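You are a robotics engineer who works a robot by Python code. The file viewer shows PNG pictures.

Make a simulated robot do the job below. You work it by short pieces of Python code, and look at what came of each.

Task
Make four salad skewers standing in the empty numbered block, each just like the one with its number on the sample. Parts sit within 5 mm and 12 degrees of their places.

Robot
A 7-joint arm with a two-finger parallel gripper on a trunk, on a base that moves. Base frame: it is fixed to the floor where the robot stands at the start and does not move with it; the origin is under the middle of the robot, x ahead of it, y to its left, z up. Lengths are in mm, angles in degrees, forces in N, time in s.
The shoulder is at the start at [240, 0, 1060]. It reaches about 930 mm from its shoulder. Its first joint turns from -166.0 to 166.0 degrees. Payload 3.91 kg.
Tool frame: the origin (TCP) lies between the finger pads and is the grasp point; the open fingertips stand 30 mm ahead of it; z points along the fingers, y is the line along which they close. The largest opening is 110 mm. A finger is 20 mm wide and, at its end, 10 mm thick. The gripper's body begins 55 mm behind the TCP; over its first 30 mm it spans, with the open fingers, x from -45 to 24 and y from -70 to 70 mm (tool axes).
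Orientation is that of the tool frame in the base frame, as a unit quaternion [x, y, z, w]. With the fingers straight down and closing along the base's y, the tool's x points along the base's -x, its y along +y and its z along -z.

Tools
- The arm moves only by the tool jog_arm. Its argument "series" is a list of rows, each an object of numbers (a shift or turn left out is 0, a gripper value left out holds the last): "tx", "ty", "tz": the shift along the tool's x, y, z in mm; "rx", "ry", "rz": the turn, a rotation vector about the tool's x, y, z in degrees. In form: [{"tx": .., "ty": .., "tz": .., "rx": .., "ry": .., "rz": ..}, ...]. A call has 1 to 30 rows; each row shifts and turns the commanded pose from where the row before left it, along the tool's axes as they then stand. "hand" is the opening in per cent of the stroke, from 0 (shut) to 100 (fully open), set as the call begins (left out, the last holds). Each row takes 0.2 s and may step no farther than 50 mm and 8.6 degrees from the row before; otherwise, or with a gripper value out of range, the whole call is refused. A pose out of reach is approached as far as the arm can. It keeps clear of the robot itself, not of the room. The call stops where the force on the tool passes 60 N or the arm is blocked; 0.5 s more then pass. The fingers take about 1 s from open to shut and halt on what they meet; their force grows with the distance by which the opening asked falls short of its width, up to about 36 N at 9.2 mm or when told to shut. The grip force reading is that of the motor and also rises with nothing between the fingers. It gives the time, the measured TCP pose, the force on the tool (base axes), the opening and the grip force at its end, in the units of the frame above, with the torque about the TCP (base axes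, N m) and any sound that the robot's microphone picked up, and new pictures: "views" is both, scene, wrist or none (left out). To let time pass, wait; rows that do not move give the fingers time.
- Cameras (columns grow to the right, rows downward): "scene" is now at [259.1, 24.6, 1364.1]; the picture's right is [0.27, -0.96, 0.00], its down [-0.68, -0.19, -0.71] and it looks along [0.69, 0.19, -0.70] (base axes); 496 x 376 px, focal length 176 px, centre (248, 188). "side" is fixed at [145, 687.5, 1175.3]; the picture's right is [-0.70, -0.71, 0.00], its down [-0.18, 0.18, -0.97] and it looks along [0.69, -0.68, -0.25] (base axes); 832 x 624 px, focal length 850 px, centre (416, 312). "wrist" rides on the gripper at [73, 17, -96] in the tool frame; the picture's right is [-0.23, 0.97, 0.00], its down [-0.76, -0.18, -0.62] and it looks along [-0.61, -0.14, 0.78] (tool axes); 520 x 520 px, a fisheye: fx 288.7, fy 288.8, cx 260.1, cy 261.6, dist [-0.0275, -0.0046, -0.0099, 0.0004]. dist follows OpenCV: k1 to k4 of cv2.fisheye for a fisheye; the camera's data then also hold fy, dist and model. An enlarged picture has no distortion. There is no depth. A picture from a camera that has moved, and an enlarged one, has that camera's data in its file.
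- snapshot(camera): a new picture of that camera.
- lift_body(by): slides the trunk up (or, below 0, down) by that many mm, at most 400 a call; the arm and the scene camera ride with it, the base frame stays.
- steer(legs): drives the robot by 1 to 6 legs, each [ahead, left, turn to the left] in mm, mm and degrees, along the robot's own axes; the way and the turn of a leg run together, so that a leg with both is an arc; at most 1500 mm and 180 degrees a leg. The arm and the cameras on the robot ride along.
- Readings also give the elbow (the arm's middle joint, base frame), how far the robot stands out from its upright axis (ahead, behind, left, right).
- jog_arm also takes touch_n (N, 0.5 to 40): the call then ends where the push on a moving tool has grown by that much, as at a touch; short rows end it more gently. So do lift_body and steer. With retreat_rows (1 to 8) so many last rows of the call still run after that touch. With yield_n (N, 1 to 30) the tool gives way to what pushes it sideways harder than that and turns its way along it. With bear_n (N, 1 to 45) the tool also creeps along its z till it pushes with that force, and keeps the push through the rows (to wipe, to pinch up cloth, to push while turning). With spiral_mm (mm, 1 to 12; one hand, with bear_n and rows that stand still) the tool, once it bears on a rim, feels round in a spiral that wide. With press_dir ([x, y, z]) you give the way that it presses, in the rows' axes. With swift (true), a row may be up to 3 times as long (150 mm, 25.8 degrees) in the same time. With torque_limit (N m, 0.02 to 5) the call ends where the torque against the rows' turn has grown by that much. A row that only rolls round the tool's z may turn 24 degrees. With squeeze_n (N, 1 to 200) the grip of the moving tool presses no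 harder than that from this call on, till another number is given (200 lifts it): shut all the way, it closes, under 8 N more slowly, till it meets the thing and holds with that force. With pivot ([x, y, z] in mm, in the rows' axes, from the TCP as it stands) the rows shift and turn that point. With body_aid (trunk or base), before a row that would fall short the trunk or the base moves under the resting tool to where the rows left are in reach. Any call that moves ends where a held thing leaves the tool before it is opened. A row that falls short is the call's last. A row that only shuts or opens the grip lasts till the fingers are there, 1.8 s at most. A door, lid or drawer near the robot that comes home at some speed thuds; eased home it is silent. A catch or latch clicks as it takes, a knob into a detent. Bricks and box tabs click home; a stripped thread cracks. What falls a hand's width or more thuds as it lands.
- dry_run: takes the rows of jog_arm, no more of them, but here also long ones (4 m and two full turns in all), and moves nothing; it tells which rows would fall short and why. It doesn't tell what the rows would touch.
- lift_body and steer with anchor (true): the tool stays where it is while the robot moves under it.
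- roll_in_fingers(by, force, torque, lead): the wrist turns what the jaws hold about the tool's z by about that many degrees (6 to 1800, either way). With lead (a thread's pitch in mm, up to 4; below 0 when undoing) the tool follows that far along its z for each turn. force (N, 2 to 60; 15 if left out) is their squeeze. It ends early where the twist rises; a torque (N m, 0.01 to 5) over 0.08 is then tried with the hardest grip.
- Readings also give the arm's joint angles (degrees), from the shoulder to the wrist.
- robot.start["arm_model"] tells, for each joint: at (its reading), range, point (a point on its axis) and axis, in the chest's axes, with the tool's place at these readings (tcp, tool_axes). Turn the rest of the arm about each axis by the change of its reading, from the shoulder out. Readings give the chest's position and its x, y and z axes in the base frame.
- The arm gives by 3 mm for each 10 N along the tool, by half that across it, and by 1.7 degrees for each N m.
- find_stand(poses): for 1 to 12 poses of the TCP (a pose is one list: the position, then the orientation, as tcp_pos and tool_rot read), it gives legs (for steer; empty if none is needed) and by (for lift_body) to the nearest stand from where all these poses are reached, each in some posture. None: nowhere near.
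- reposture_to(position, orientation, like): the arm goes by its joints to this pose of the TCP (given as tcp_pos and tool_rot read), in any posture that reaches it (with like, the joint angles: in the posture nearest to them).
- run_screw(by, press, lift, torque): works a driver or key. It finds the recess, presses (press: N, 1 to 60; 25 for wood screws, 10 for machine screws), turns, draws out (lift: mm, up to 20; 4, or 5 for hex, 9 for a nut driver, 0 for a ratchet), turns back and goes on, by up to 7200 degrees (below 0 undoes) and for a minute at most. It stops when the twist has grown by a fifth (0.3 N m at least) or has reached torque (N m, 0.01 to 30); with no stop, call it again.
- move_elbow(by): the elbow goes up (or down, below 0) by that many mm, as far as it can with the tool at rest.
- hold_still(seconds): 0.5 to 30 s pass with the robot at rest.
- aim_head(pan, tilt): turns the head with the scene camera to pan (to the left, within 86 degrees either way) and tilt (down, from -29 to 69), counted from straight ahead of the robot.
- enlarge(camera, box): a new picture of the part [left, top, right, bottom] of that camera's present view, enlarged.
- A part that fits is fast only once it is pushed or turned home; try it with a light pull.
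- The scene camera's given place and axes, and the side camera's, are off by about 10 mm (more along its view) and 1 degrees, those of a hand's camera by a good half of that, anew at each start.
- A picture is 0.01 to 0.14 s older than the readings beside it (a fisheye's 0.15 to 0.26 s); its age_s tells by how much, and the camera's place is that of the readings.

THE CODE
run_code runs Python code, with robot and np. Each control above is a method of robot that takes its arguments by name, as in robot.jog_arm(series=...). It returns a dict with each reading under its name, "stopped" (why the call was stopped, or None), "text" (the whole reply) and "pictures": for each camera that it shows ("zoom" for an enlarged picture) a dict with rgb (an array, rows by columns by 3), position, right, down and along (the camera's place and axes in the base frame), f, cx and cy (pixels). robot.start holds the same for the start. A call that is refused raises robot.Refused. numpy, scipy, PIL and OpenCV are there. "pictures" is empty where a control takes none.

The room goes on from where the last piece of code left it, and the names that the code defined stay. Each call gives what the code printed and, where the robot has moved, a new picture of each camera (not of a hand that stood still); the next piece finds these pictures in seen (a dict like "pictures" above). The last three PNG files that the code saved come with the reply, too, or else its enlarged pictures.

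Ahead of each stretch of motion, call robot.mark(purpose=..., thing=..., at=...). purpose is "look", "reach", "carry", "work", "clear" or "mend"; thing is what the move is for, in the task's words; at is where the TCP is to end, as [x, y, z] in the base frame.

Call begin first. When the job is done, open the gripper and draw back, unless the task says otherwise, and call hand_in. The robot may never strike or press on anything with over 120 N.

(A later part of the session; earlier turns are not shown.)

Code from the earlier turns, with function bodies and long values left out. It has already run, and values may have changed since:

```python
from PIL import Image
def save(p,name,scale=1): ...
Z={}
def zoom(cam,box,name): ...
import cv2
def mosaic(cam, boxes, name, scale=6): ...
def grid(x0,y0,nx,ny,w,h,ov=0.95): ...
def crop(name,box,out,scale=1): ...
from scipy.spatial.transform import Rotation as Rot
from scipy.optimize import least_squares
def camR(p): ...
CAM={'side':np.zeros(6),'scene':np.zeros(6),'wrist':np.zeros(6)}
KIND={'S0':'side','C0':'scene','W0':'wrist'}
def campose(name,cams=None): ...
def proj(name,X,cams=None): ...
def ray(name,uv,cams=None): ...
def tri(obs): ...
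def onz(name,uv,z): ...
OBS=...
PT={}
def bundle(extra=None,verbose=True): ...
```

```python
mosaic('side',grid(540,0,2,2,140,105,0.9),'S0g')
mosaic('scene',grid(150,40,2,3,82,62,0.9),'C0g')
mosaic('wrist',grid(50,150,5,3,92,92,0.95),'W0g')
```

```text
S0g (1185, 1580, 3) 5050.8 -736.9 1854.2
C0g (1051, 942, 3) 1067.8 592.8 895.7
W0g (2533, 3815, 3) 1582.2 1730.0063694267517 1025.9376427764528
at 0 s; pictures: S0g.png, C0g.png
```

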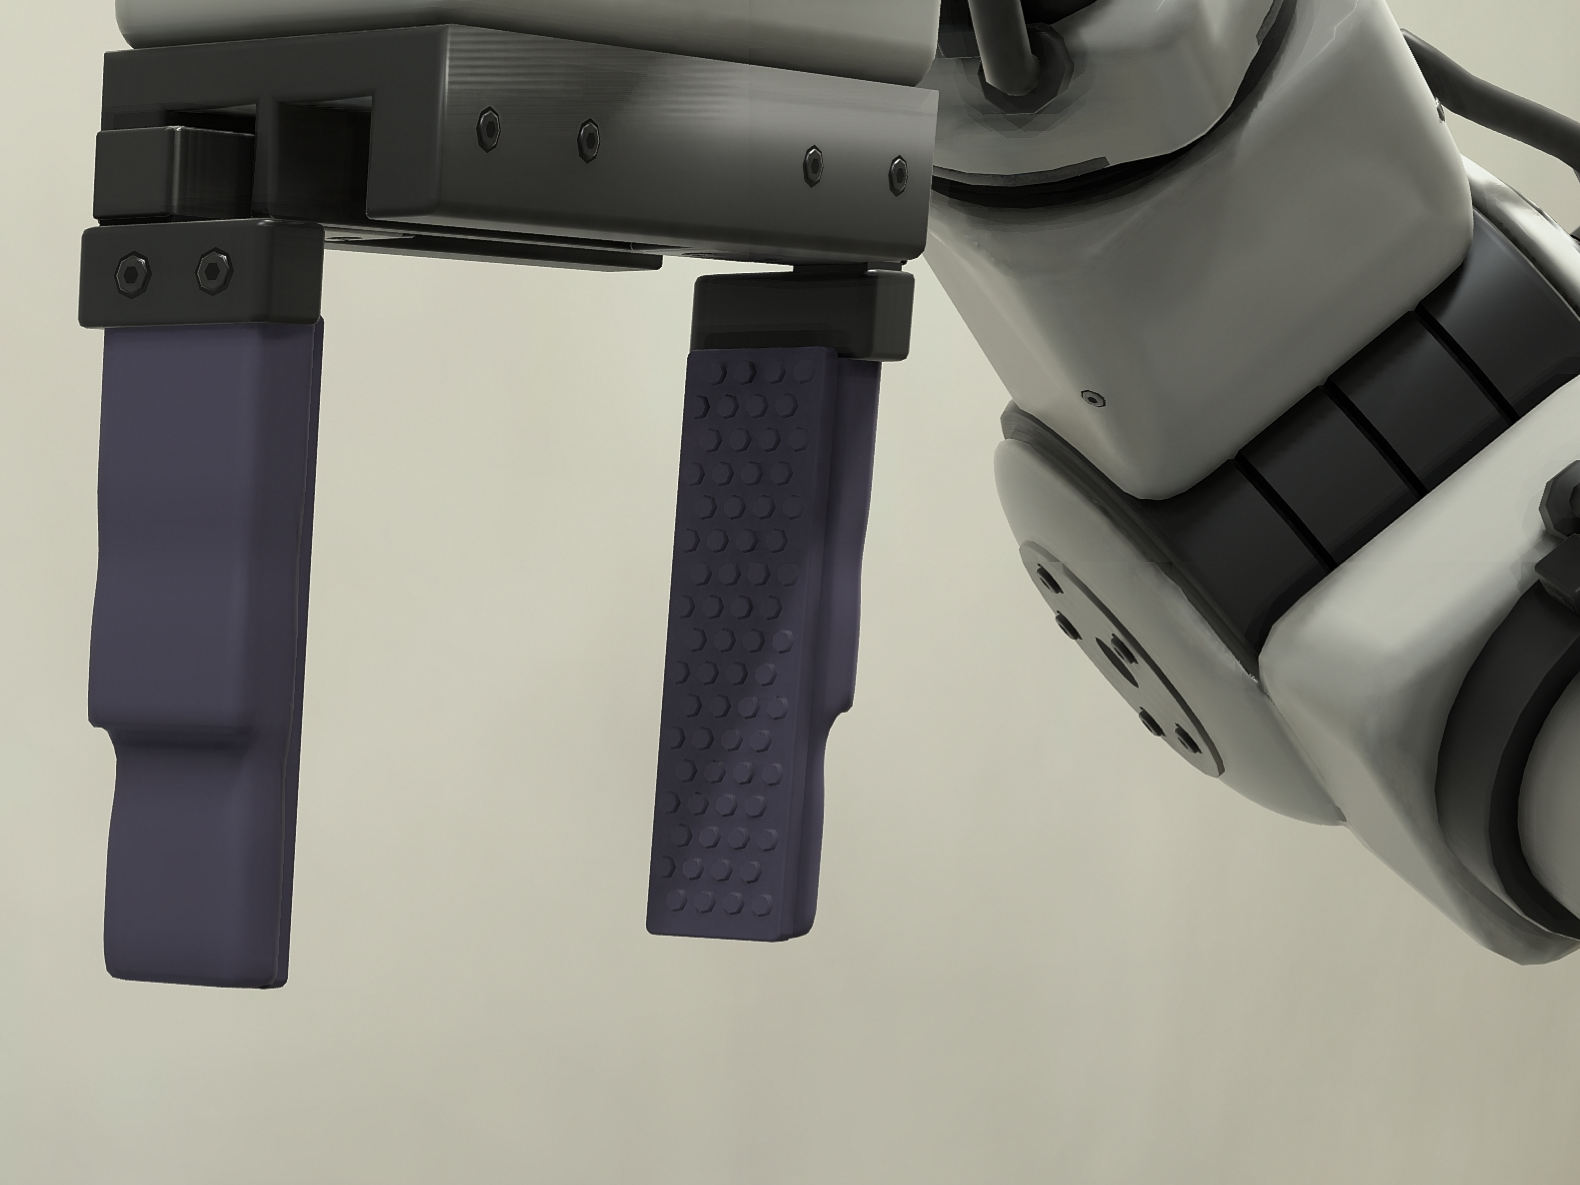

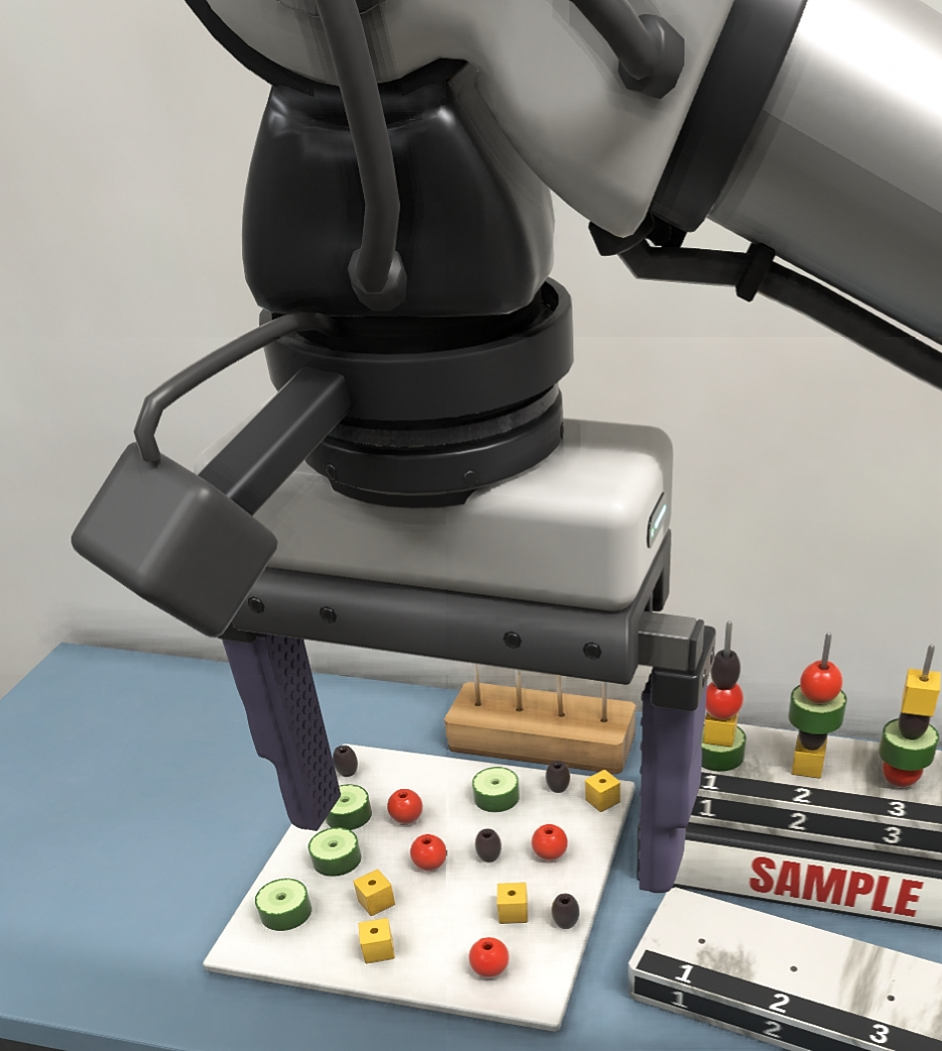

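```python
st=robot.start
def pose(r): return np.array(r['tcp_pos'],float),Rot.from_quat(r['tool_rot']).as_matrix()
p0,R0=pose(st)
KIND.update(S0g='side',C0g='scene',W0g='wrist')
for sx in (-10,10):
  for sy in (-55,55):
    X=p0+R0@np.array([sx,sy,30])
    print(sx,sy,proj('S0g',X),proj('C0g',X),proj('W0g',X))
save(Z['W0g'],'a.png',0.4)
AM=st['arm_model']
def fk(q,chest=np.array([138.9,-0.1,1060.7]),Rc=np.eye(3)):
    T=np.eye(4); pts=[]
    for i in range(7):
        a=np.array(AM['axis'][i]);p=np.array(AM['point'][i])
        pts.append(chest+Rc@(T[:3,:3]@p+T[:3,3]))
        R=Rot.from_rotvec(a/np.linalg.norm(a)*np.radians(q[i]-AM['at'][i])).as_matrix()
        Ti=np.eye(4);Ti[:3,:3]=R;Ti[:3,3]=p-R@p
        T=T@Ti
    return chest+Rc@(T[:3,:3]@np.array(AM['tcp'])+T[:3,3]),Rc@T[:3,:3]@np.array(AM['tool_axes']).T,np.array(pts)
print(fk(AM['at']))
def toolR(yaw,tilt,flip=True):
    # fingers point forward (heading yaw) and down; flip: camera on the far side
    t=np.radians(tilt); f=np.array([np.cos(np.radians(yaw)),np.sin(np.radians(yaw)),0]); up=np.array([0,0,1.])
    z=f*np.sin(t)-up*np.cos(t); x=f*np.cos(t)+up*np.sin(t)
    if not flip: x=-x
    return np.stack([x,np.cross(z,x),z],1)
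lo,hi=np.array(AM['range']).T
def ik(p,R,q0,w=0.02,**kw):
    def r(q):
        pp,RR,_=fk(q,**kw)
        return np.concatenate([pp-p,np.degrees(Rot.from_matrix(RR@R.T).as_rotvec())*3,w*(q-q0)])
    s=least_squares(r,np.clip(q0,lo+0.1,hi-0.1),bounds=(lo,hi))
    return s.x,np.linalg.norm(s.fun[:6])
q0=np.array(AM['at']); q0f=q0.copy(); q0f[6]+=180
for n,dz,yaw in [('R1',80,0),('R4',80,0),('H1',0,-8),('H1',130,-8),('H4',0,-8),('H4',130,-8),('O1',0,0),('Q4',0,0),('K3',0,0)]:
    q,e=ik(PT[n]+[0,0,dz],toolR(yaw,30),q0f); print(n,dz,q,round(e,2),fk(q)[2][3])
```

```text
-10 -55 [675.82 934.62] [667.17 857.18] [1219.53  974.74]
-10 55 [181.65 977.58] [355.49 801.66] [2409.89  739.14]
10 -55 [813.32 942.85] [652.78 899.82] [1123.32  796.55]
10 55 [324.93 987.9 ] [330.16 839.51] [2417.47  515.25]
(array([ 485.2,  135.9, 1162.8]), array([[-1., -0.,  0.],
       [-0.,  1.,  0.],
       [-0.,  0., -1.]]), array([[ 238.9,   -0.1, 1160.7],
       [ 238.9,   -0.1, 1060.7],
       [ 321.3,  -61.4, 1094. ],
       [ 522.4, -179.9, 1195.3],
       [ 529.3,  -82. , 1265.2],
       [ 485.2,  135.9, 1367.8],
       [ 485.2,  135.9, 1297.8]]))
R1 80 [  -2.04   96.83  -93.76   54.4  -107.81   74.73   59.55] 0.02 [ 595.1    47.77 1101.22]
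R4 80 [  14.36   96.85  -91.69   69.77 -108.3    74.2    58.74] 0.01 [ 593.97  -54.69 1102.61]
H1 0 [  45.96   93.2   -96.16  126.07 -121.25   83.06   91.71] 0.02 [ 514.06 -234.27 1077.05]
H1 130 [  46.79  100.73  -78.84  123.72 -104.82   90.93   85.32] 0.01 [ 505.38 -233.28 1134.41]
H4 0 [  77.53   91.19  -95.36  132.44 -120.55   72.65   68.44] 0.02 [ 350.88 -343.99 1064.87]
H4 130 [  75.97   91.92  -73.03  129.97 -104.06   87.54   61.38] 0.02 [ 358.71 -340.63 1083.04]
O1 0 [  -7.15   91.9   -97.48   65.08 -114.45   75.82   77.1 ] 0.02 [ 591.68   79.32 1068.07]
Q4 0 [  13.41   93.38  -96.62  114.23 -119.06   88.82  102.86] 0.01 [ 596.79  -49.45 1077.88]
K3 0 [   1.28   92.88  -97.23   99.91 -118.07   87.55  101.01] 0.01 [ 599.32   26.81 1074.38]
at 0 s; pictures: a.png
```

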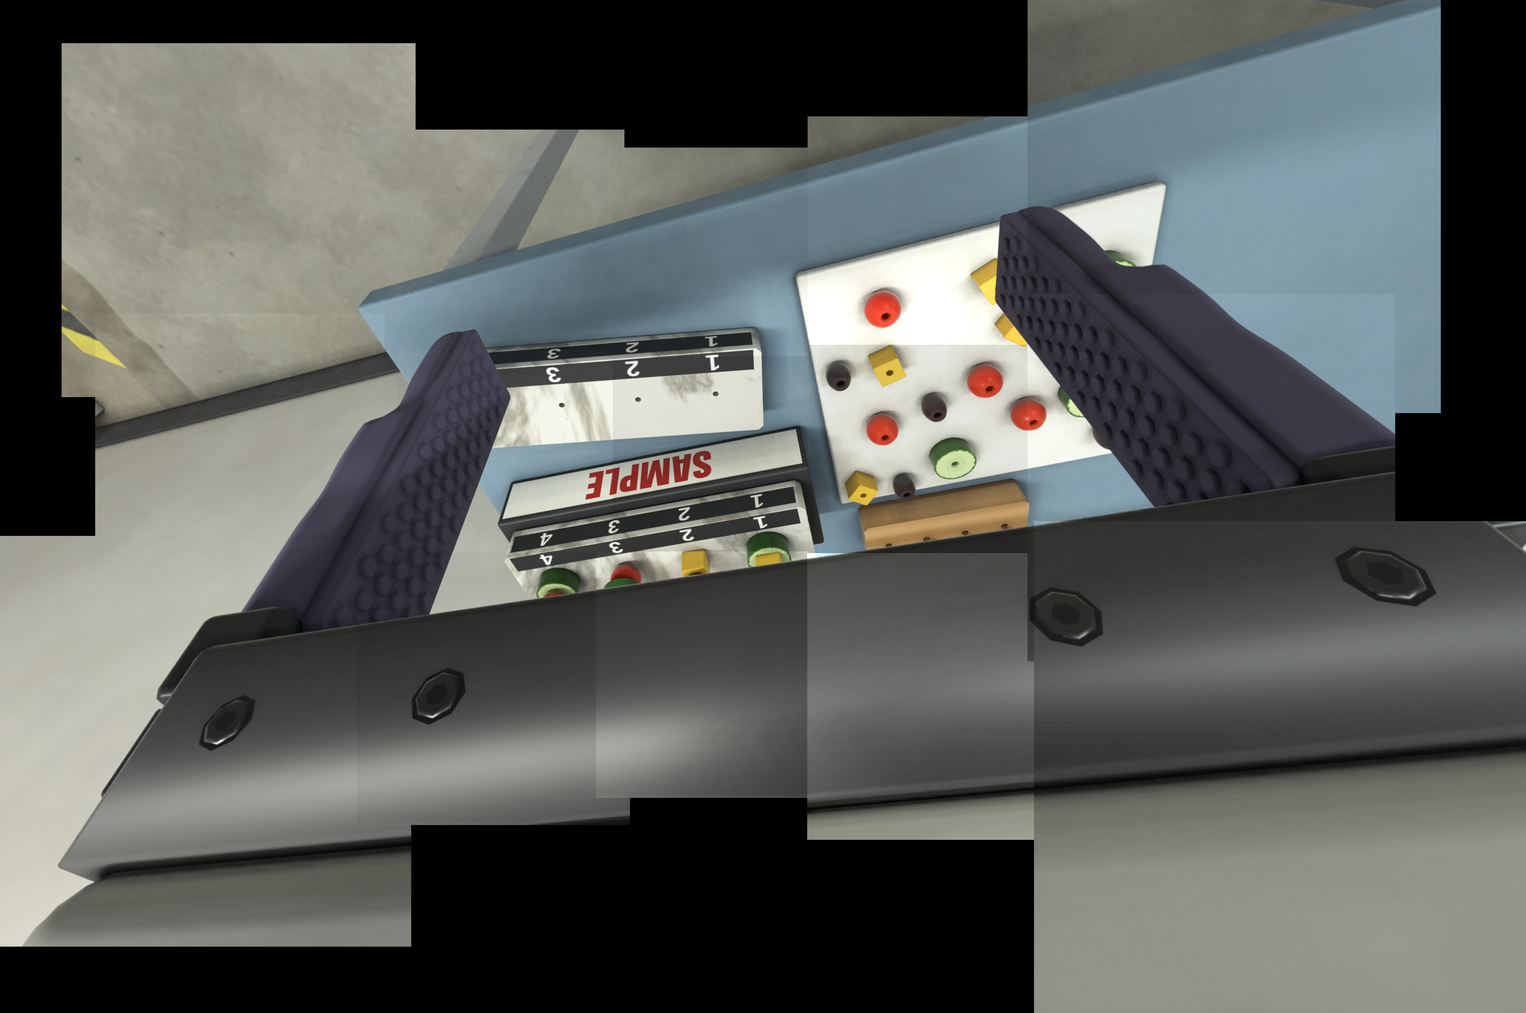

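```python
crop('W0g',(1050,750,1400,1100),'a.png',3)
crop('W0g',(2400,470,2750,820),'b.png',3)
crop('C0g',(250,720,750,950),'c.png',3)
```

```text
at 0 s; pictures: a.png, b.png, c.png
```

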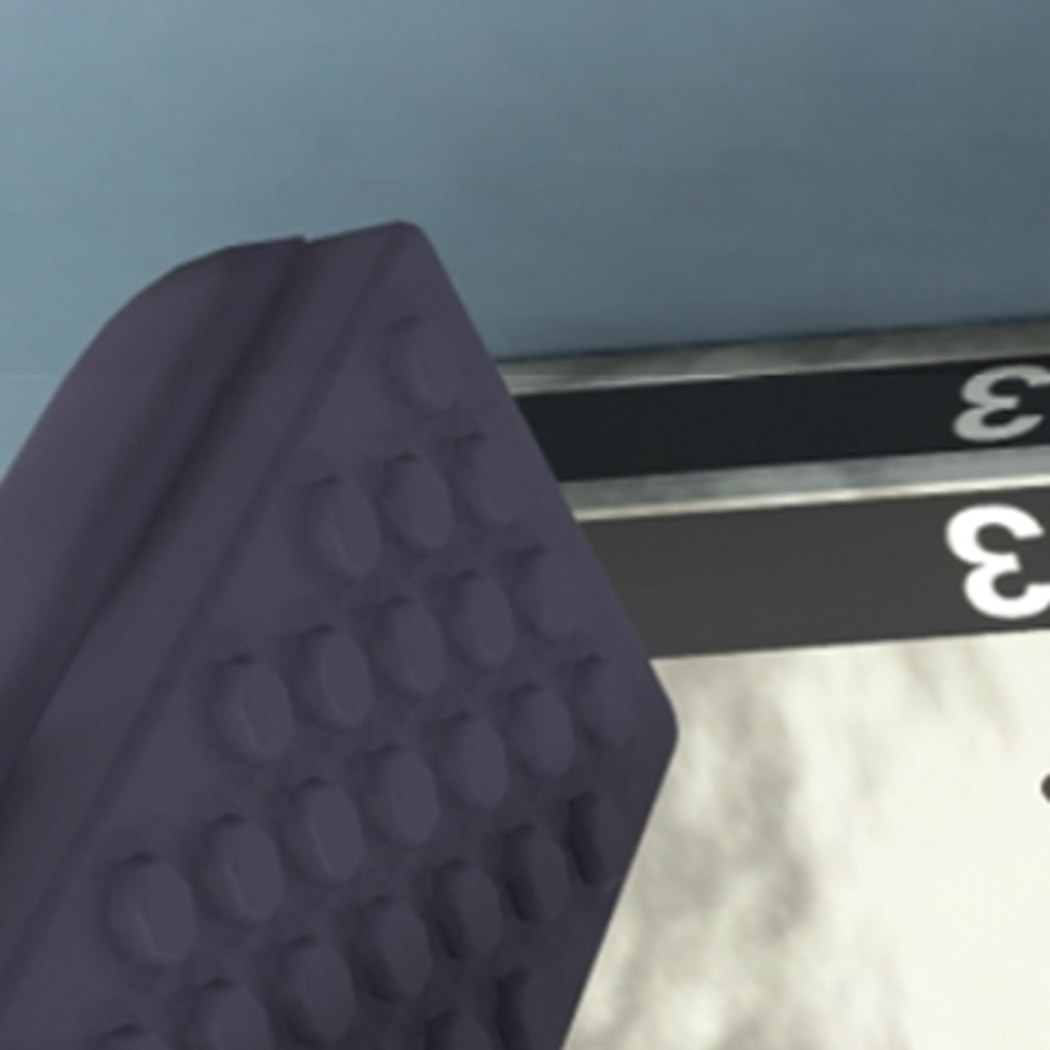

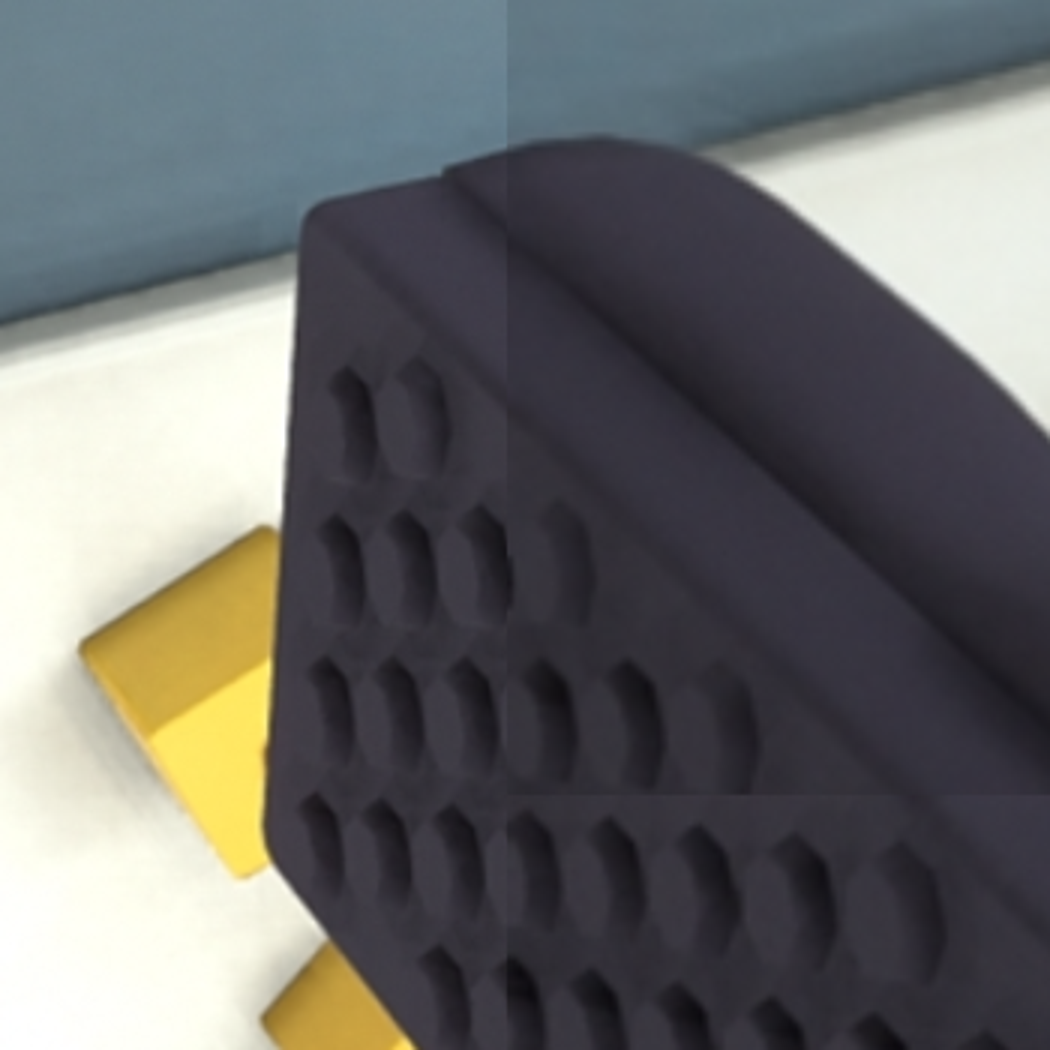

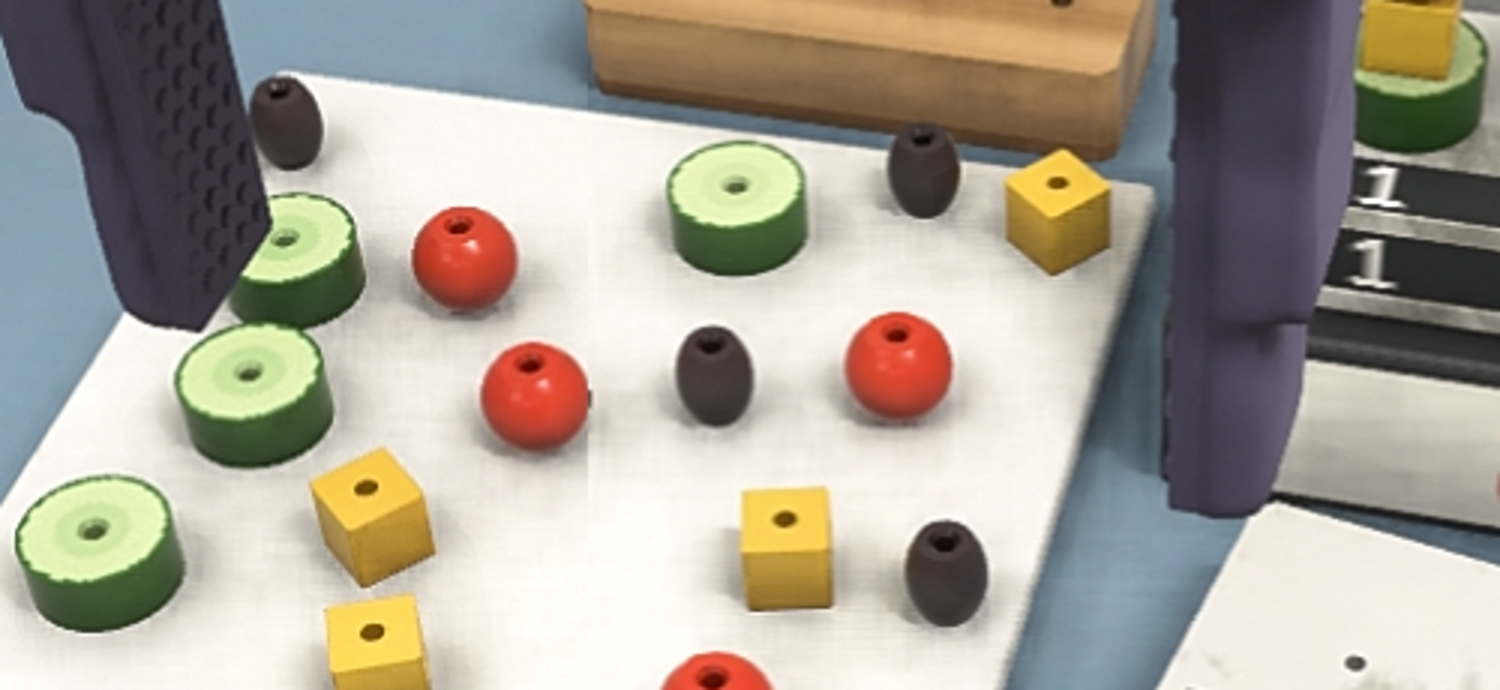

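```python
FOBS=[('W0g',(1,-1),(1189.3,821.7)),('W0g',(-1,-1),(1277.3,992.7)),('W0g',(1,1),(2500.7,538.3)),('W0g',(-1,1),(2487.3,751.7)),
('C0g',(1,1),(316.7,830.7)),('C0g',(-1,1),(341,792.7)),('C0g',(1,-1),(639.3,890)),
('S0g',(-1,-1),(646,934)),('S0g',(1,-1),(780,941)),('S0g',(1,1),(288,987))]
def fextra(X,cams,info=False):
    r=[]
    for v,(sx,sy),uv in FOBS:
        e=proj(v,p0+R0@np.array([sx*9.7,sy*55.3,30]),cams)-uv
        if info: print(v,sx,sy,e)
        r+=list(e/{'W0g':3,'C0g':4,'S0g':8}[v])
    return r
s=bundle(fextra); fextra(None,CAM,True)
# cheese headings from top corners in the side view
def heading(name,corners,z):
    P=np.array([onz(name,c,z) for c in corners]); 
    a=[np.degrees(np.arctan2(*(P[(i+1)%4]-P[i])[1::-1])) for i in range(4)]
    L=[np.linalg.norm(P[(i+1)%4]-P[i]) for i in range(4)]
    return (np.array(a)+45)%90-45,np.array(L),P.mean(0)
zq=PT['Q1'][2]
QC={'Q1':[(1324,1146),(1438,1142),(1437,1102),(1329,1106)],'Q2':[(1629,1396),(1733,1421),(1798,1375),(1695,1352)],'Q3':[(1169,1641),(1312,1637),(1319,1575),(1181,1580)],'Q4':[(1440,1680),(1567,1703),(1626,1640),(1499,1620)]}
for k,c in QC.items(): print(k,heading('S0',c,zq))
print('row heading',np.degrees(np.arctan2(*(PT['H1']-PT['H4'])[1::-1]))-90)
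for i,(a,b) in enumerate([((1823,191),(559,30)),((2068,151),(658,40)),((2292,114),(762,52)),((2497,80),(868,64))]):
    print('sample tip',i+1,tri({'S0':a,'C0':b}))
```

```text
cost 20.065751323333828 {'side': array([ 5.28, -1.8 , -2.42,  0.34, -0.28, -0.33]), 'scene': array([ -5.83,   6.13, -11.76,  -0.77,  -0.7 ,   0.72]), 'wrist': array([-7.76,  0.44,  8.74,  0.17, -0.22,  0.27])}
O1 [839.52 403.62 854.47] [('S0', [0.2, -0.2]), ('C0', [-0.7, -0.6])]
K1 [791.49 380.66 848.44] [('S0', [-0.2, -0.6]), ('C0', [-0.2, 1.1])]
K2 [743.15 368.37 848.47] [('S0', [-0.2, -0.1]), ('C0', [0.2, 0.7])]
K3 [684.65 380.19 848.46] [('S0', [-0.1, -0.1]), ('C0', [0.0, 0.5])]
K4 [838.92 277.19 848.49] [('S0', [0.1, 0.4]), ('C0', [0.6, 0.8]), ('W0', [0.6, 0.9])]
T1 [799.08 335.94 855.39] [('S0', [0.1, 0.6]), ('C0', [0.2, -0.8]), ('W0', [-0.0, 0.1])]
T2 [755.57 299.88 855.35] [('S0', [0.3, 0.2]), ('C0', [-0.4, -0.8]), ('W0', [0.1, 0.3])]
T3 [787.62 218.24 855.36] [('S0', [0.0, 0.1]), ('C0', [-0.1, 0.0]), ('W0', [-0.0, 0.2])]
T4 [671.4  224.28 855.34] [('S0', [0.4, 0.1]), ('C0', [-0.6, -0.2]), ('W0', [0.2, 0.8])]
O2 [861.54 234.26 854.52] [('S0', [0.4, 0.8]), ('C0', [0.3, -0.8]), ('W0', [0.6, 0.7])]
O3 [774.03 260.74 854.48] [('S0', [0.2, -0.1]), ('C0', [-0.0, 0.4]), ('W0', [0.6, 0.6])]
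O4 [724.47 187.74 854.54] [('S0', [0.6, 1.0]), ('C0', [-0.3, -0.0]), ('W0', [0.4, 1.7])]
Q1 [854.99 196.4  852.49] [('S0', [-0.2, -0.3]), ('C0', [0.6, 0.2]), ('W0', [0.3, -0.6])]
Q2 [723.57 225.66 852.48] [('S0', [-0.5, -0.6]), ('C0', [0.2, 0.1]), ('W0', [-0.4, -1.1])]
Q3 [709.1  322.64 852.53] [('S0', [-0.0, 0.4]), ('C0', [0.5, -0.3])]
Q4 [667.63 302.83 852.47] [('S0', [0.1, -0.1]), ('C0', [-0.3, -0.4])]
H1 [710.87  91.5  854.38] [('S0', [-0.4, 0.2]), ('C0', [0.2, 0.1]), ('W0', [-0.5, -0.4])]
H2 [702.21  30.75 854.34] [('S0', [0.1, -0.1]), ('C0', [0.2, -0.2]), ('W0', [0.2, -0.2])]
H3 [693.3  -29.8  854.34] [('S0', [-0.0, -0.1]), ('C0', [-0.1, 0.2]), ('W0', [-0.1, 0.1])]
H4 [684.75 -90.82 854.33] [('S0', [0.1, -0.3]), ('C0', [-0.2, 0.1])]
R1 [926.73 321.89 852.7 ] [('S0', [-0.3, -0.5]), ('W0', [-0.4, -0.9])]
R2 [927.73 286.4  852.7 ] [('S0', [-0.3, -0.6]), ('W0', [-0.4, -1.0])]
R3 [928.39 250.92 852.72] [('S0', [-0.3, -0.4]), ('W0', [-0.6, -0.9])]
R4 [929.75 215.32 852.74] [('S0', [-0.1, 0.3]), ('W0', [-0.3, 0.1])]
W0g 1 -1 [-0.83 -0.33]
W0g -1 -1 [ 0.38 -0.08]
W0g 1 1 [ 0.02 -1.64]
W0g -1 1 [-0.74  1.08]
C0g 1 1 [ 0.45 -0.28]
C0g -1 1 [0.9  1.49]
C0g 1 -1 [-0.42 -0.95]
S0g -1 -1 [-2.42 -2.17]
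S0g 1 -1 [-3.57 -1.19]
S0g 1 1 [-4.9  -1.78]
Q1 (array([-38.18, -35.25, -37.72, -37.08]), array([20.  , 20.32, 19.35, 20.14]), array([854.81, 196.25, 852.49]))
Q2 (array([17.2 , 19.57, 18.25, 19.16]), array([19.54, 19.62, 19.39, 19.25]), array([723.42, 225.73, 852.49]))
Q3 (array([-40.41, -37.3 , -39.21, -37.92]), array([19.89, 19.77, 19.66, 19.35]), array([708.93, 322.52, 852.49]))
Q4 (array([25.76, 28.32, 27.65, 28.68]), array([19.57, 19.83, 19.67, 19.19]), array([667.4 , 302.83, 852.49]))
row heading -8.153189902790729
sample tip 1 [ 833.21  107.96 1013.91]
sample tip 2 [ 834.67   46.96 1014.25]
sample tip 3 [ 836.57  -14.91 1014.  ]
sample tip 4 [ 837.81  -75.82 1014.11]
at 0 s; pictures: none, as the robot has not moved
```

```python
zb=PT['Q1'][2]-20; zt=PT['H1'][2]-30
print('board',zb,'table',zt)
for n,uv,z in [('sb FL',(1825,830),zt+80),('sb BL',(1557,745),zt+80),('sb FR',(2730,577),zt+80),('st FL',(1825,1035),zt+50),('st FR',(2797,725),zt+50),
  ('blk FL',(2338,1293),zt+30),('blk BL',(2078,1155),zt+30),('blk FR',(3382,995),zt+30),('rack FL',(515,1271),PT['R1'][2]),('rack BL',(353,1185),PT['R1'][2]),('rack FR',(1237,1055),PT['R1'][2]),
  ('table back',(0,1382),zt),('table back',(1300,1010),zt),('board N',(995,2225),zb),('board L',(82,1590),zb),('board R',(2350,1570),zb)]:
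    print(n,onz('S0',uv,z))
print(tri({'S0':(1825,830),'C0':(523,210)}))
# sample cheese headings
for i,(l,c,r,z) in enumerate([((1756,561),(1828,576),(1901,560),zt+80+36),((2000,588),(2068,602),(2138,586),zt+100),((2223,235),(2294,246),(2358,233),zt+80+81),((2428,298),(2499,309),(2558,297),zt+80+59)]):
    # widths of the two faces seen give the heading
    cc,dl=ray('S0',l);_,dc=ray('S0',c);_,dr=ray('S0',r)
    az=lambda d:np.degrees(np.arctan2(d[1],d[0]))
    a,b=az(dl)-az(dc),az(dc)-az(dr)
    print('sample cheese',i+1,az(dc)+np.degrees(np.arctan2(a,b)))
for n,uv in [('R1',(468,602)),('R2',(660,564)),('R3',(883,541)),('R4',(1015,495))]:
    c,d=ray('S0',uv); t=np.dot(PT[n][:2]-c[:2],d[:2])/np.dot(d[:2],d[:2]); print(n,c+t*d-PT[n])
```

```text
board 832.4930774805085 table 824.3799320392603
sb FL [807.48 131.47 904.38]
sb BL [883.42 133.8  904.38]
sb FR [ 811.75 -124.08  904.38]
st FL [788.93 147.62 874.38]
st FR [ 794.63 -127.21  874.38]
blk FL [678.31 131.33 854.38]
blk BL [753.48 119.9  854.38]
blk FR [ 641.86 -118.7   854.38]
rack FL [897.33 339.95 852.7 ]
rack BL [953.03 342.25 852.7 ]
rack FR [902.58 195.19 852.7 ]
table back [977.85 395.82 824.38]
table back [982.94 127.84 824.38]
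board N [626.06 414.26 832.49]
board L [871.61 424.   832.49]
board R [636.95 170.61 832.49]
[810.53 121.7  894.44]
sample cheese 1 4.585612487790705
sample cheese 2 1.5394591755053995
sample cheese 3 2.876422374148248
sample cheese 4 2.939292021498879
R1 [  1.1    2.39 106.11]
R2 [  1.3    2.6  106.16]
R3 [ -1.76  -3.16 103.45]
R4 [  1.62   2.75 105.99]
at 0 s; pictures: none, as the robot has not moved
```

```python
GP=np.array([-1.8,0,23.8])   # point on the pads that holds a piece
def RR(s): return toolR(s[3],s[4])@Rot.from_euler('z',s[5],degrees=True).as_matrix()
def s2pose(s):
    R=RR(s); return np.array(s[:3])-R@GP,R
def pose2s(p,R,ref=None):
    G=p+R@GP; y=R[:,1]
    yaw=np.degrees(np.arctan2(y[0],-y[1])); f=np.array([np.cos(np.radians(yaw)),np.sin(np.radians(yaw)),0])
    tilt=np.degrees(np.arctan2(R[:,2]@f,-R[2,2]))
    return np.array([*G,yaw,tilt,0.])
def S(G,yaw,tilt=30,roll=0): return np.array([*G,yaw,tilt,roll],float)
def dense(way,blend):
    way=[np.array(w,float) for w in way]; out=[way[0]]
    for i in range(1,len(way)):
        a,b=out[-1],way[i]
        if i==len(way)-1:
            out+=list(np.linspace(a,b,60)[1:]); break
        c=way[i+1]; bl=blend[i-1] if np.ndim(blend) else blend
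        la=np.linalg.norm((b-a)[:3])+1e-6; lc=np.linalg.norm((c-b)[:3])+1e-6
        pa=b+(a-b)*min(bl/la,0.999); pc=b+(c-b)*min(bl/lc,0.999 if i==len(way)-2 else 0.5)
        out+=list(np.linspace(a,pa,60)[1:])
        out+=[(1-t)**2*pa+2*t*(1-t)*b+t*t*pc for t in np.linspace(0,1,60)[1:]]
    return np.array(out)
def plan(way,blend=30,v=40,w=7.0,acc=9.0):
    D=dense(way,blend); P=[s2pose(s) for s in D]
    dp=np.array([np.linalg.norm(P[i+1][0]-P[i][0]) for i in range(len(P)-1)])
    da=np.array([np.degrees(Rot.from_matrix(P[i][1].T@P[i+1][1]).magnitude()) for i in range(len(P)-1)])
    ds=np.maximum(dp,da*v/w)+1e-9; s=np.concatenate([[0],np.cumsum(ds)])
    sg=np.linspace(0,s[-1],600); Dg=np.stack([np.interp(sg,s,D[:,k]) for k in range(6)],1); h=sg[1]
    k=np.zeros(600); k[5:-5]=np.linalg.norm(Dg[10:,:3]-2*Dg[5:-5,:3]+Dg[:-10,:3],axis=1)/(5*h)**2
    vv=np.minimum(v,np.sqrt(1.3*acc/(k+1e-9))); vv[0]=vv[-1]=0.5
    for i in range(1,600): vv[i]=min(vv[i],np.sqrt(vv[i-1]**2+2*acc*h))
    for i in range(598,-1,-1): vv[i]=min(vv[i],np.sqrt(vv[i+1]**2+2*acc*0.8*h))
    t=np.concatenate([[0],np.cumsum(2*h/(vv[1:]+vv[:-1]))]); N=max(1,int(np.ceil(t[-1])))
    ts=np.linspace(0,t[-1],N+1)
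    return np.stack([np.interp(ts,t,Dg[:,k]) for k in range(6)],1)
def rows_of(states,start):
    p,R=start; rows=[]
    for s in states:
        p2,R2=s2pose(s); d=R.T@(p2-p); rv=np.degrees(Rot.from_matrix(R.T@R2).as_rotvec())
        rows.append(dict(zip(['tx','ty','tz','rx','ry','rz'],[round(float(x),4) for x in (*d,*rv)]))); p,R=p2,R2
    return rows
# clearance model
RAD={'O':9.3,'K':17.2,'T':12.7,'Q':14}; HT={'O':22,'K':16,'T':23,'Q':20}
QH={'Q1':-37.1,'Q2':18.6,'Q3':-38.7,'Q4':27.6}
def sd_box(P,c,h,yaw=0):
    q=np.abs((P-c)@Rot.from_euler('z',yaw,degrees=True).as_matrix())-h
    return np.linalg.norm(np.maximum(q,0),axis=1)+np.minimum(q.max(1),0)
def sd_cyl(P,xy,r,z0,z1):
    q=np.stack([np.linalg.norm(P[:,:2]-xy[:2],axis=1)-r,np.abs(P[:,2]-(z0+z1)/2)-(z1-z0)/2],1)
    return np.linalg.norm(np.maximum(q,0),axis=1)+np.minimum(q.max(1),0)
ONB=[k+str(i) for k in 'OKTQ' for i in range(1,5)]; INR=['R1','R2','R3','R4']; STACK={}
def world(P,skip=()):
    d={}
    d['stand']=sd_box(P,np.array([838,11,zt+25]),np.array([47,138,25]),1.3)
    d['sblock']=sd_box(P,np.array([847,5,zt+65]),np.array([39,130,15]),1.3)
    for i,y in enumerate([108,47,-15,-76]):
        d['samp%d'%i]=np.minimum(sd_cyl(P,np.array([840,y-6]),26,zt+80,zt+163),sd_cyl(P,np.array([840,y-6]),12,zt+80,zt+190))
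    d['block']=sd_box(P,(PT['H1']+PT['H4'])/2-[0,0,15],np.array([38,128,15]),-8.2)
    d['rack']=sd_box(P,(PT['R1']+PT['R4'])/2-[0,0,14],np.array([29,75,14]),1.7)
    d['board']=sd_box(P,np.array([754,297,zb-4]),np.array([124,123,4]),2.4)
    d['table']=P[:,2]-zt; d['wall']=985-P[:,0]
    for n in ONB:
        d[n]=sd_box(P,PT[n]-[0,0,10],np.array([10,10,10]),QH[n]) if n[0]=='Q' else sd_cyl(P,PT[n],RAD[n[0]],zb,PT[n][2])
    for n in INR: d[n]=sd_cyl(P,PT[n],5,zt,PT[n][2]+106)
    for n,l in STACK.items():
        z=PT[n][2]; d[n]=sd_cyl(P,PT[n],3,z,z+106)
        for k in l:
            d[n]=np.minimum(d[n],sd_cyl(P,PT[n],RAD[k[0]],z,z+HT[k[0]])); z+=HT[k[0]]
    return {k:v for k,v in d.items() if k not in skip}
def boxpts(a,b,st=4):
    g=np.stack(np.meshgrid(*[np.linspace(a[i],b[i],max(2,int(abs(b[i]-a[i])/st)+1)) for i in range(3)]),-1).reshape(-1,3)
    return g[((g==np.array(a))|(g==np.array(b))).any(1)]
def handpts(w):
    f=np.vstack([boxpts((-10,w/2,5),(10,w/2+10,30),2.5),boxpts((-10,w/2,-42),(10,w/2+15,5)),boxpts((-13,w/2,-55),(13,w/2+17,-42))])
    Rw=np.array([[-0.23,0.97,0],[-0.76,-0.18,-0.62],[-0.61,-0.14,0.78]]).T
    cam=boxpts((-20,-20,-30),(20,20,10),6)@Rw.T+[73,17,-96]
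    return np.vstack([f,f*[1,-1,1],boxpts((-45,-70,-110),(24,70,-55),7),cam,boxpts((-50,-50,-200),(50,50,-110),14),boxpts((-70,-70,-260),(70,70,-150),20)])
def clear(states,w,skip=(),held=None,n=4,hskip=()):
    H=handpts(w); best={}
    st_=np.array(states); 
    if len(st_)>1: st_=np.vstack([np.linspace(st_[i],st_[i+1],3)[:-1] for i in range(len(st_)-1)]+[st_[-1:]])
    for i,s in enumerate(st_):
        p,R=s2pose(s)
        for k,v in world(H@R.T+p,skip).items(): best[k]=min(best.get(k,1e9),v.min())
        if held is not None:
            for k,v in world(held@R.T+p,tuple(skip)+tuple(hskip)).items(): best['held-'+k]=min(best.get('held-'+k,1e9),v.min())
    return [(k,round(float(v),1)) for k,v in sorted(best.items(),key=lambda a:a[1])[:n]]
CMD=(p0,R0); CS=S(p0+R0@GP,0,0,-180); LAST=st
def go(states,hand=None,**kw):
    global CMD,CS,LAST
    rows=rows_of(states,CMD)
    if hand is not None: kw['hand']=float(np.clip(hand/110*100,0,100))
    r=robot.jog_arm(series=rows,**kw); LAST=r
    CS=np.array(states[-1]); CMD=s2pose(CS); p,R=pose(r)
    print('t',r['time'],'n',len(rows),'stop',r['stopped'],'G',p+R@GP,'err',p-CMD[0],np.degrees(Rot.from_matrix(R@CMD[1].T).as_rotvec()),'F',r['contact_force'],'w',r['width'],r['finger_force'],'elb',r['elbow'], r.get('sound',''))
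    return r
def mark(purpose,thing,s): robot.mark(purpose=purpose,thing=thing,at=[round(float(x),1) for x in s2pose(s)[0]])
hov=S(PT['R4']+[-42,0,55+42],1.5)
tr=plan([CS,S([720,230,1090],1,18,-60),hov],blend=120,w=7.8,acc=12)
print(len(tr),clear(tr,110))
d=robot.dry_run(series=rows_of(tr[1:],CMD)); print(d['text'])
gr=S(PT['R4']+[0,0,55],1.5); print(clear(plan([hov,gr]),20,n=6))
```

```text
28 [('samp0', 19.8), ('R2', 23.9), ('R3', 29.9), ('sblock', 38.7)]
every row is in reach
[('R4', 4.7), ('R3', 5.6), ('samp0', 14.9), ('wall', 22.7), ('R2', 32.2), ('rack', 45.5)]
at 0 s; pictures: scene, wrist, side
```

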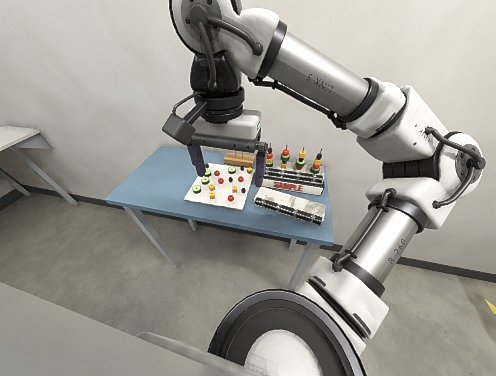

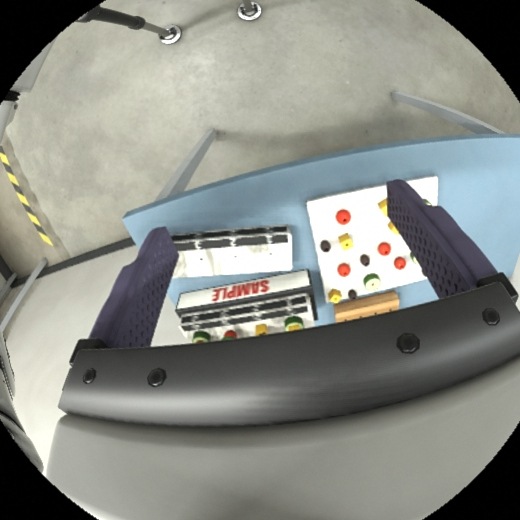

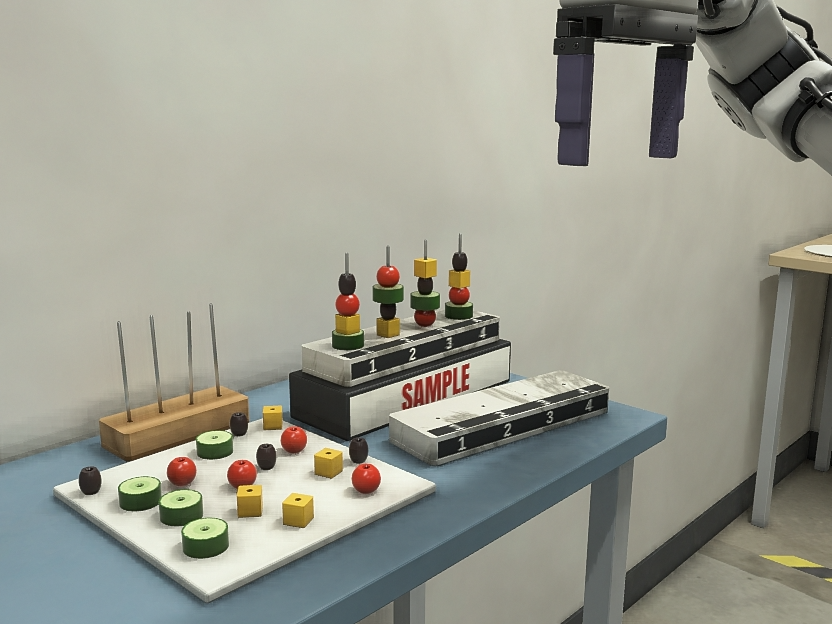

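```python
hov=S(PT['R1']+[-40,0,55+42],1.5)
tr=plan([CS,S([720,290,1090],1,18,-60),hov],blend=120,w=7.8,acc=12)
print(len(tr),clear(tr,110))
mark('reach','skewer',S(PT['R1']+[0,0,55],1.5))
r=go(tr[1:],hand=20)
print(r['text'])
```

```text
28 [('R3', 22.4), ('R2', 27.5), ('R4', 45.4), ('R1', 55.2)]
t 5.9 n 27 stop None G [887.6  324.74 951.07] err [0.91 2.78 1.39] [ 0.2   0.1  -0.02] F [0.1, 0.1, 0.1] w 20.1 0.1 elb [594.0, 6.3, 1129.0] 
time: 5.9
tcp_pos: [877.3, 324.4, 972.6]
tool_rot: [0.966, 0.012, 0.258, -0.005]
contact_force: [0.1, 0.1, 0.1]
ft_torque: [0.01, 0.01, -0.02]
width: 20.1
finger_force: 0.1
joint angles: [4.3, 101.3, -91.9, 69.9, -105.8, 79.2, 66.3]
elbow: [594.0, 6.3, 1129.0]
joints allow a turn about the tool's z of: [110.0, -240.0]
trunk travel left (down, up): [-575.0, 107.0]
robot x, y, heading: [-0.2, 1.8, -0.1]
stands out: [908.0, 340.0, 380.0, 340.0]
chest position: [140.5, 0.8, 1061.0]
chest axes: [[1.0, 0.0, 0.0], [0.0, 1.0, 0.0], [0.0, 0.0, 1.0]]
head pan, tilt: [15.4, 44.5]
at 6 s; pictures: scene, wrist, side
```

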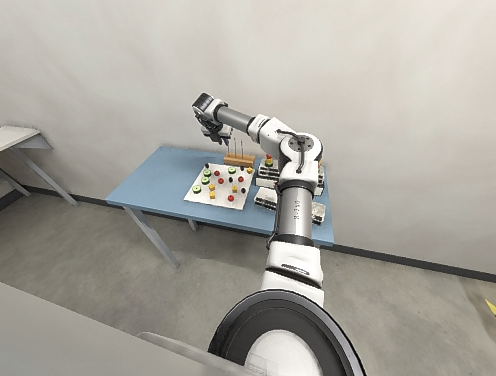

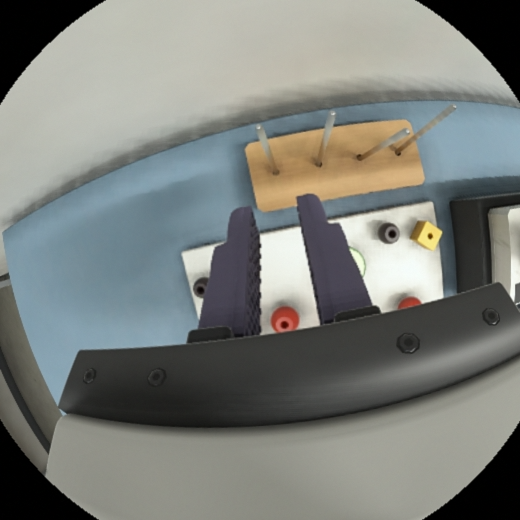

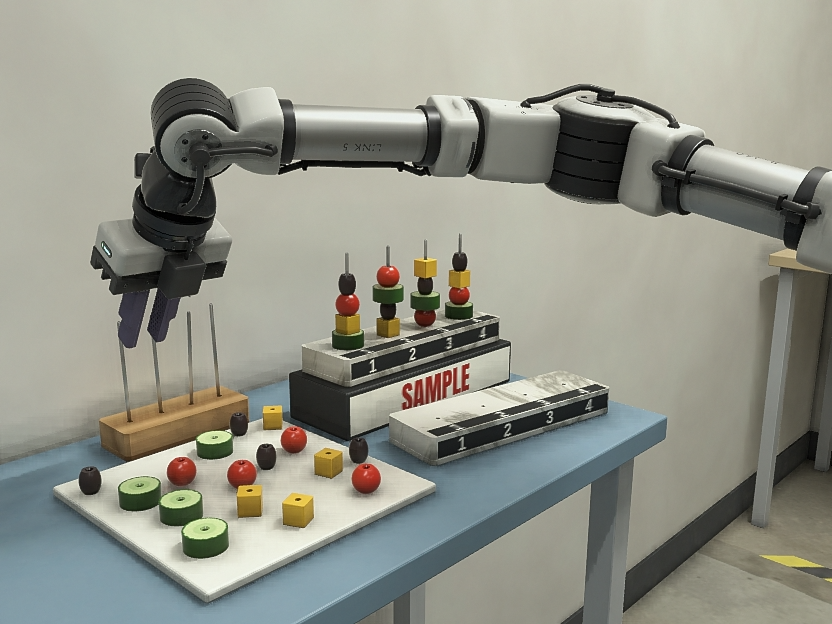

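```python
from scipy import ndimage as ndi
from PIL import ImageDraw
def rawproj(cam,X):
    Z['_t']=PIC[cam]; KIND['_t']=cam; c,R=campose('_t'); p=PIC[cam]; q=(np.array(X)-c)@R
    if cam!='wrist': return np.array([p['f']*q[0]/q[2]+p['cx'],p['f']*q[1]/q[2]+p['cy']])
    rr=np.hypot(q[0],q[1]); th=np.arctan2(rr,q[2]); k=p['dist']; td=th*(1+k[0]*th**2+k[1]*th**4+k[2]*th**6+k[3]*th**8)
    return np.array([p['f']*td*q[0]/rr+p['cx'],p['fy']*td*q[1]/rr+p['cy']])
PIC={}
def fresh():
    for c in ('side','scene','wrist'): PIC[c]=robot.snapshot(camera=c)['pictures'][c]
def zoomat(cam,X,name,mag=6):
    uv=rawproj(cam,X); H,W=PIC[cam]['rgb'].shape[:2]; w,h=W/mag,H/mag
    l=float(np.clip(uv[0]-w/2,0,W-w)); t=float(np.clip(uv[1]-h/2,0,H-h))
    p=robot.enlarge(camera=cam,box=[l,t,l+w,t+h])['pictures']['zoom']; p=dict(p); p['tool']=pose(LAST)
    Z[name]=p; KIND[name]=cam; return p
def sheet(items,out='a.png',half=50,scale=3,cols=5):
    # items: (view, centre uv, [marks uv], label)
    T=2*half*scale; n=len(items); im=Image.new('RGB',(T*min(cols,n),T*((n+cols-1)//cols)))
    for i,(v,c,ms,lab) in enumerate(items):
        x0,y0=int(round(c[0]))-half,int(round(c[1]))-half
        t=Image.fromarray(np.asarray(Z[v]['rgb']).astype(np.uint8)).crop((x0,y0,x0+2*half,y0+2*half)).resize((T,T),Image.BICUBIC)
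        d=ImageDraw.Draw(t)
        for m,col in zip(ms,['cyan','magenta','lime','yellow']*9):
            x,y=(m[0]-x0)*scale,(m[1]-y0)*scale
            d.line([x-5,y,x+5,y],fill=col); d.line([x,y-5,x,y+5],fill=col)
        d.text((3,3),'%s %d,%d'%(lab,x0,y0),fill='yellow')
        im.paste(t,(T*(i%cols),T*(i//cols)))
    im.save(out)
fresh()
print({k:v for k,v in PIC['wrist'].items() if k!='rgb'}); print({k:v for k,v in PIC['scene'].items() if k!='rgb'})
it=[]
for n in ['R1','R2','R3','R4','O1','O2','Q1','T1']:
    zoomat('wrist',PT[n],'w1'+n); it.append(('w1'+n,proj('w1'+n,PT[n]),[proj('w1'+n,PT[n])],n))
sheet(it,cols=4)
zoomat('wrist',(PT['R1']+PT['R4'])/2+[0,0,60],'w1rack',2.2); save(Z['w1rack'],'b.png',2)
```

```text
{'position': array([ 891.7,  307.6, 1091.9]), 'right': array([-0.17, -0.98, -0.12]), 'down': array([-0.97,  0.15,  0.16]), 'along': array([-0.14,  0.14, -0.98]), 'f': 288.7, 'cx': 260.1, 'cy': 261.6, 'fy': 288.8, 'dist': array([-0.03, -0.  , -0.01,  0.  ]), 'model': 'fisheye', 'age_s': 0.189}
{'position': array([ 259.1,   24.6, 1364.9]), 'right': array([ 0.27, -0.96,  0.  ]), 'down': array([-0.68, -0.19, -0.71]), 'along': array([ 0.69,  0.19, -0.7 ]), 'f': 176.5, 'cx': 248.0, 'cy': 188.0, 'age_s': 0.021}
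at 6 s; pictures: a.png, b.png
```

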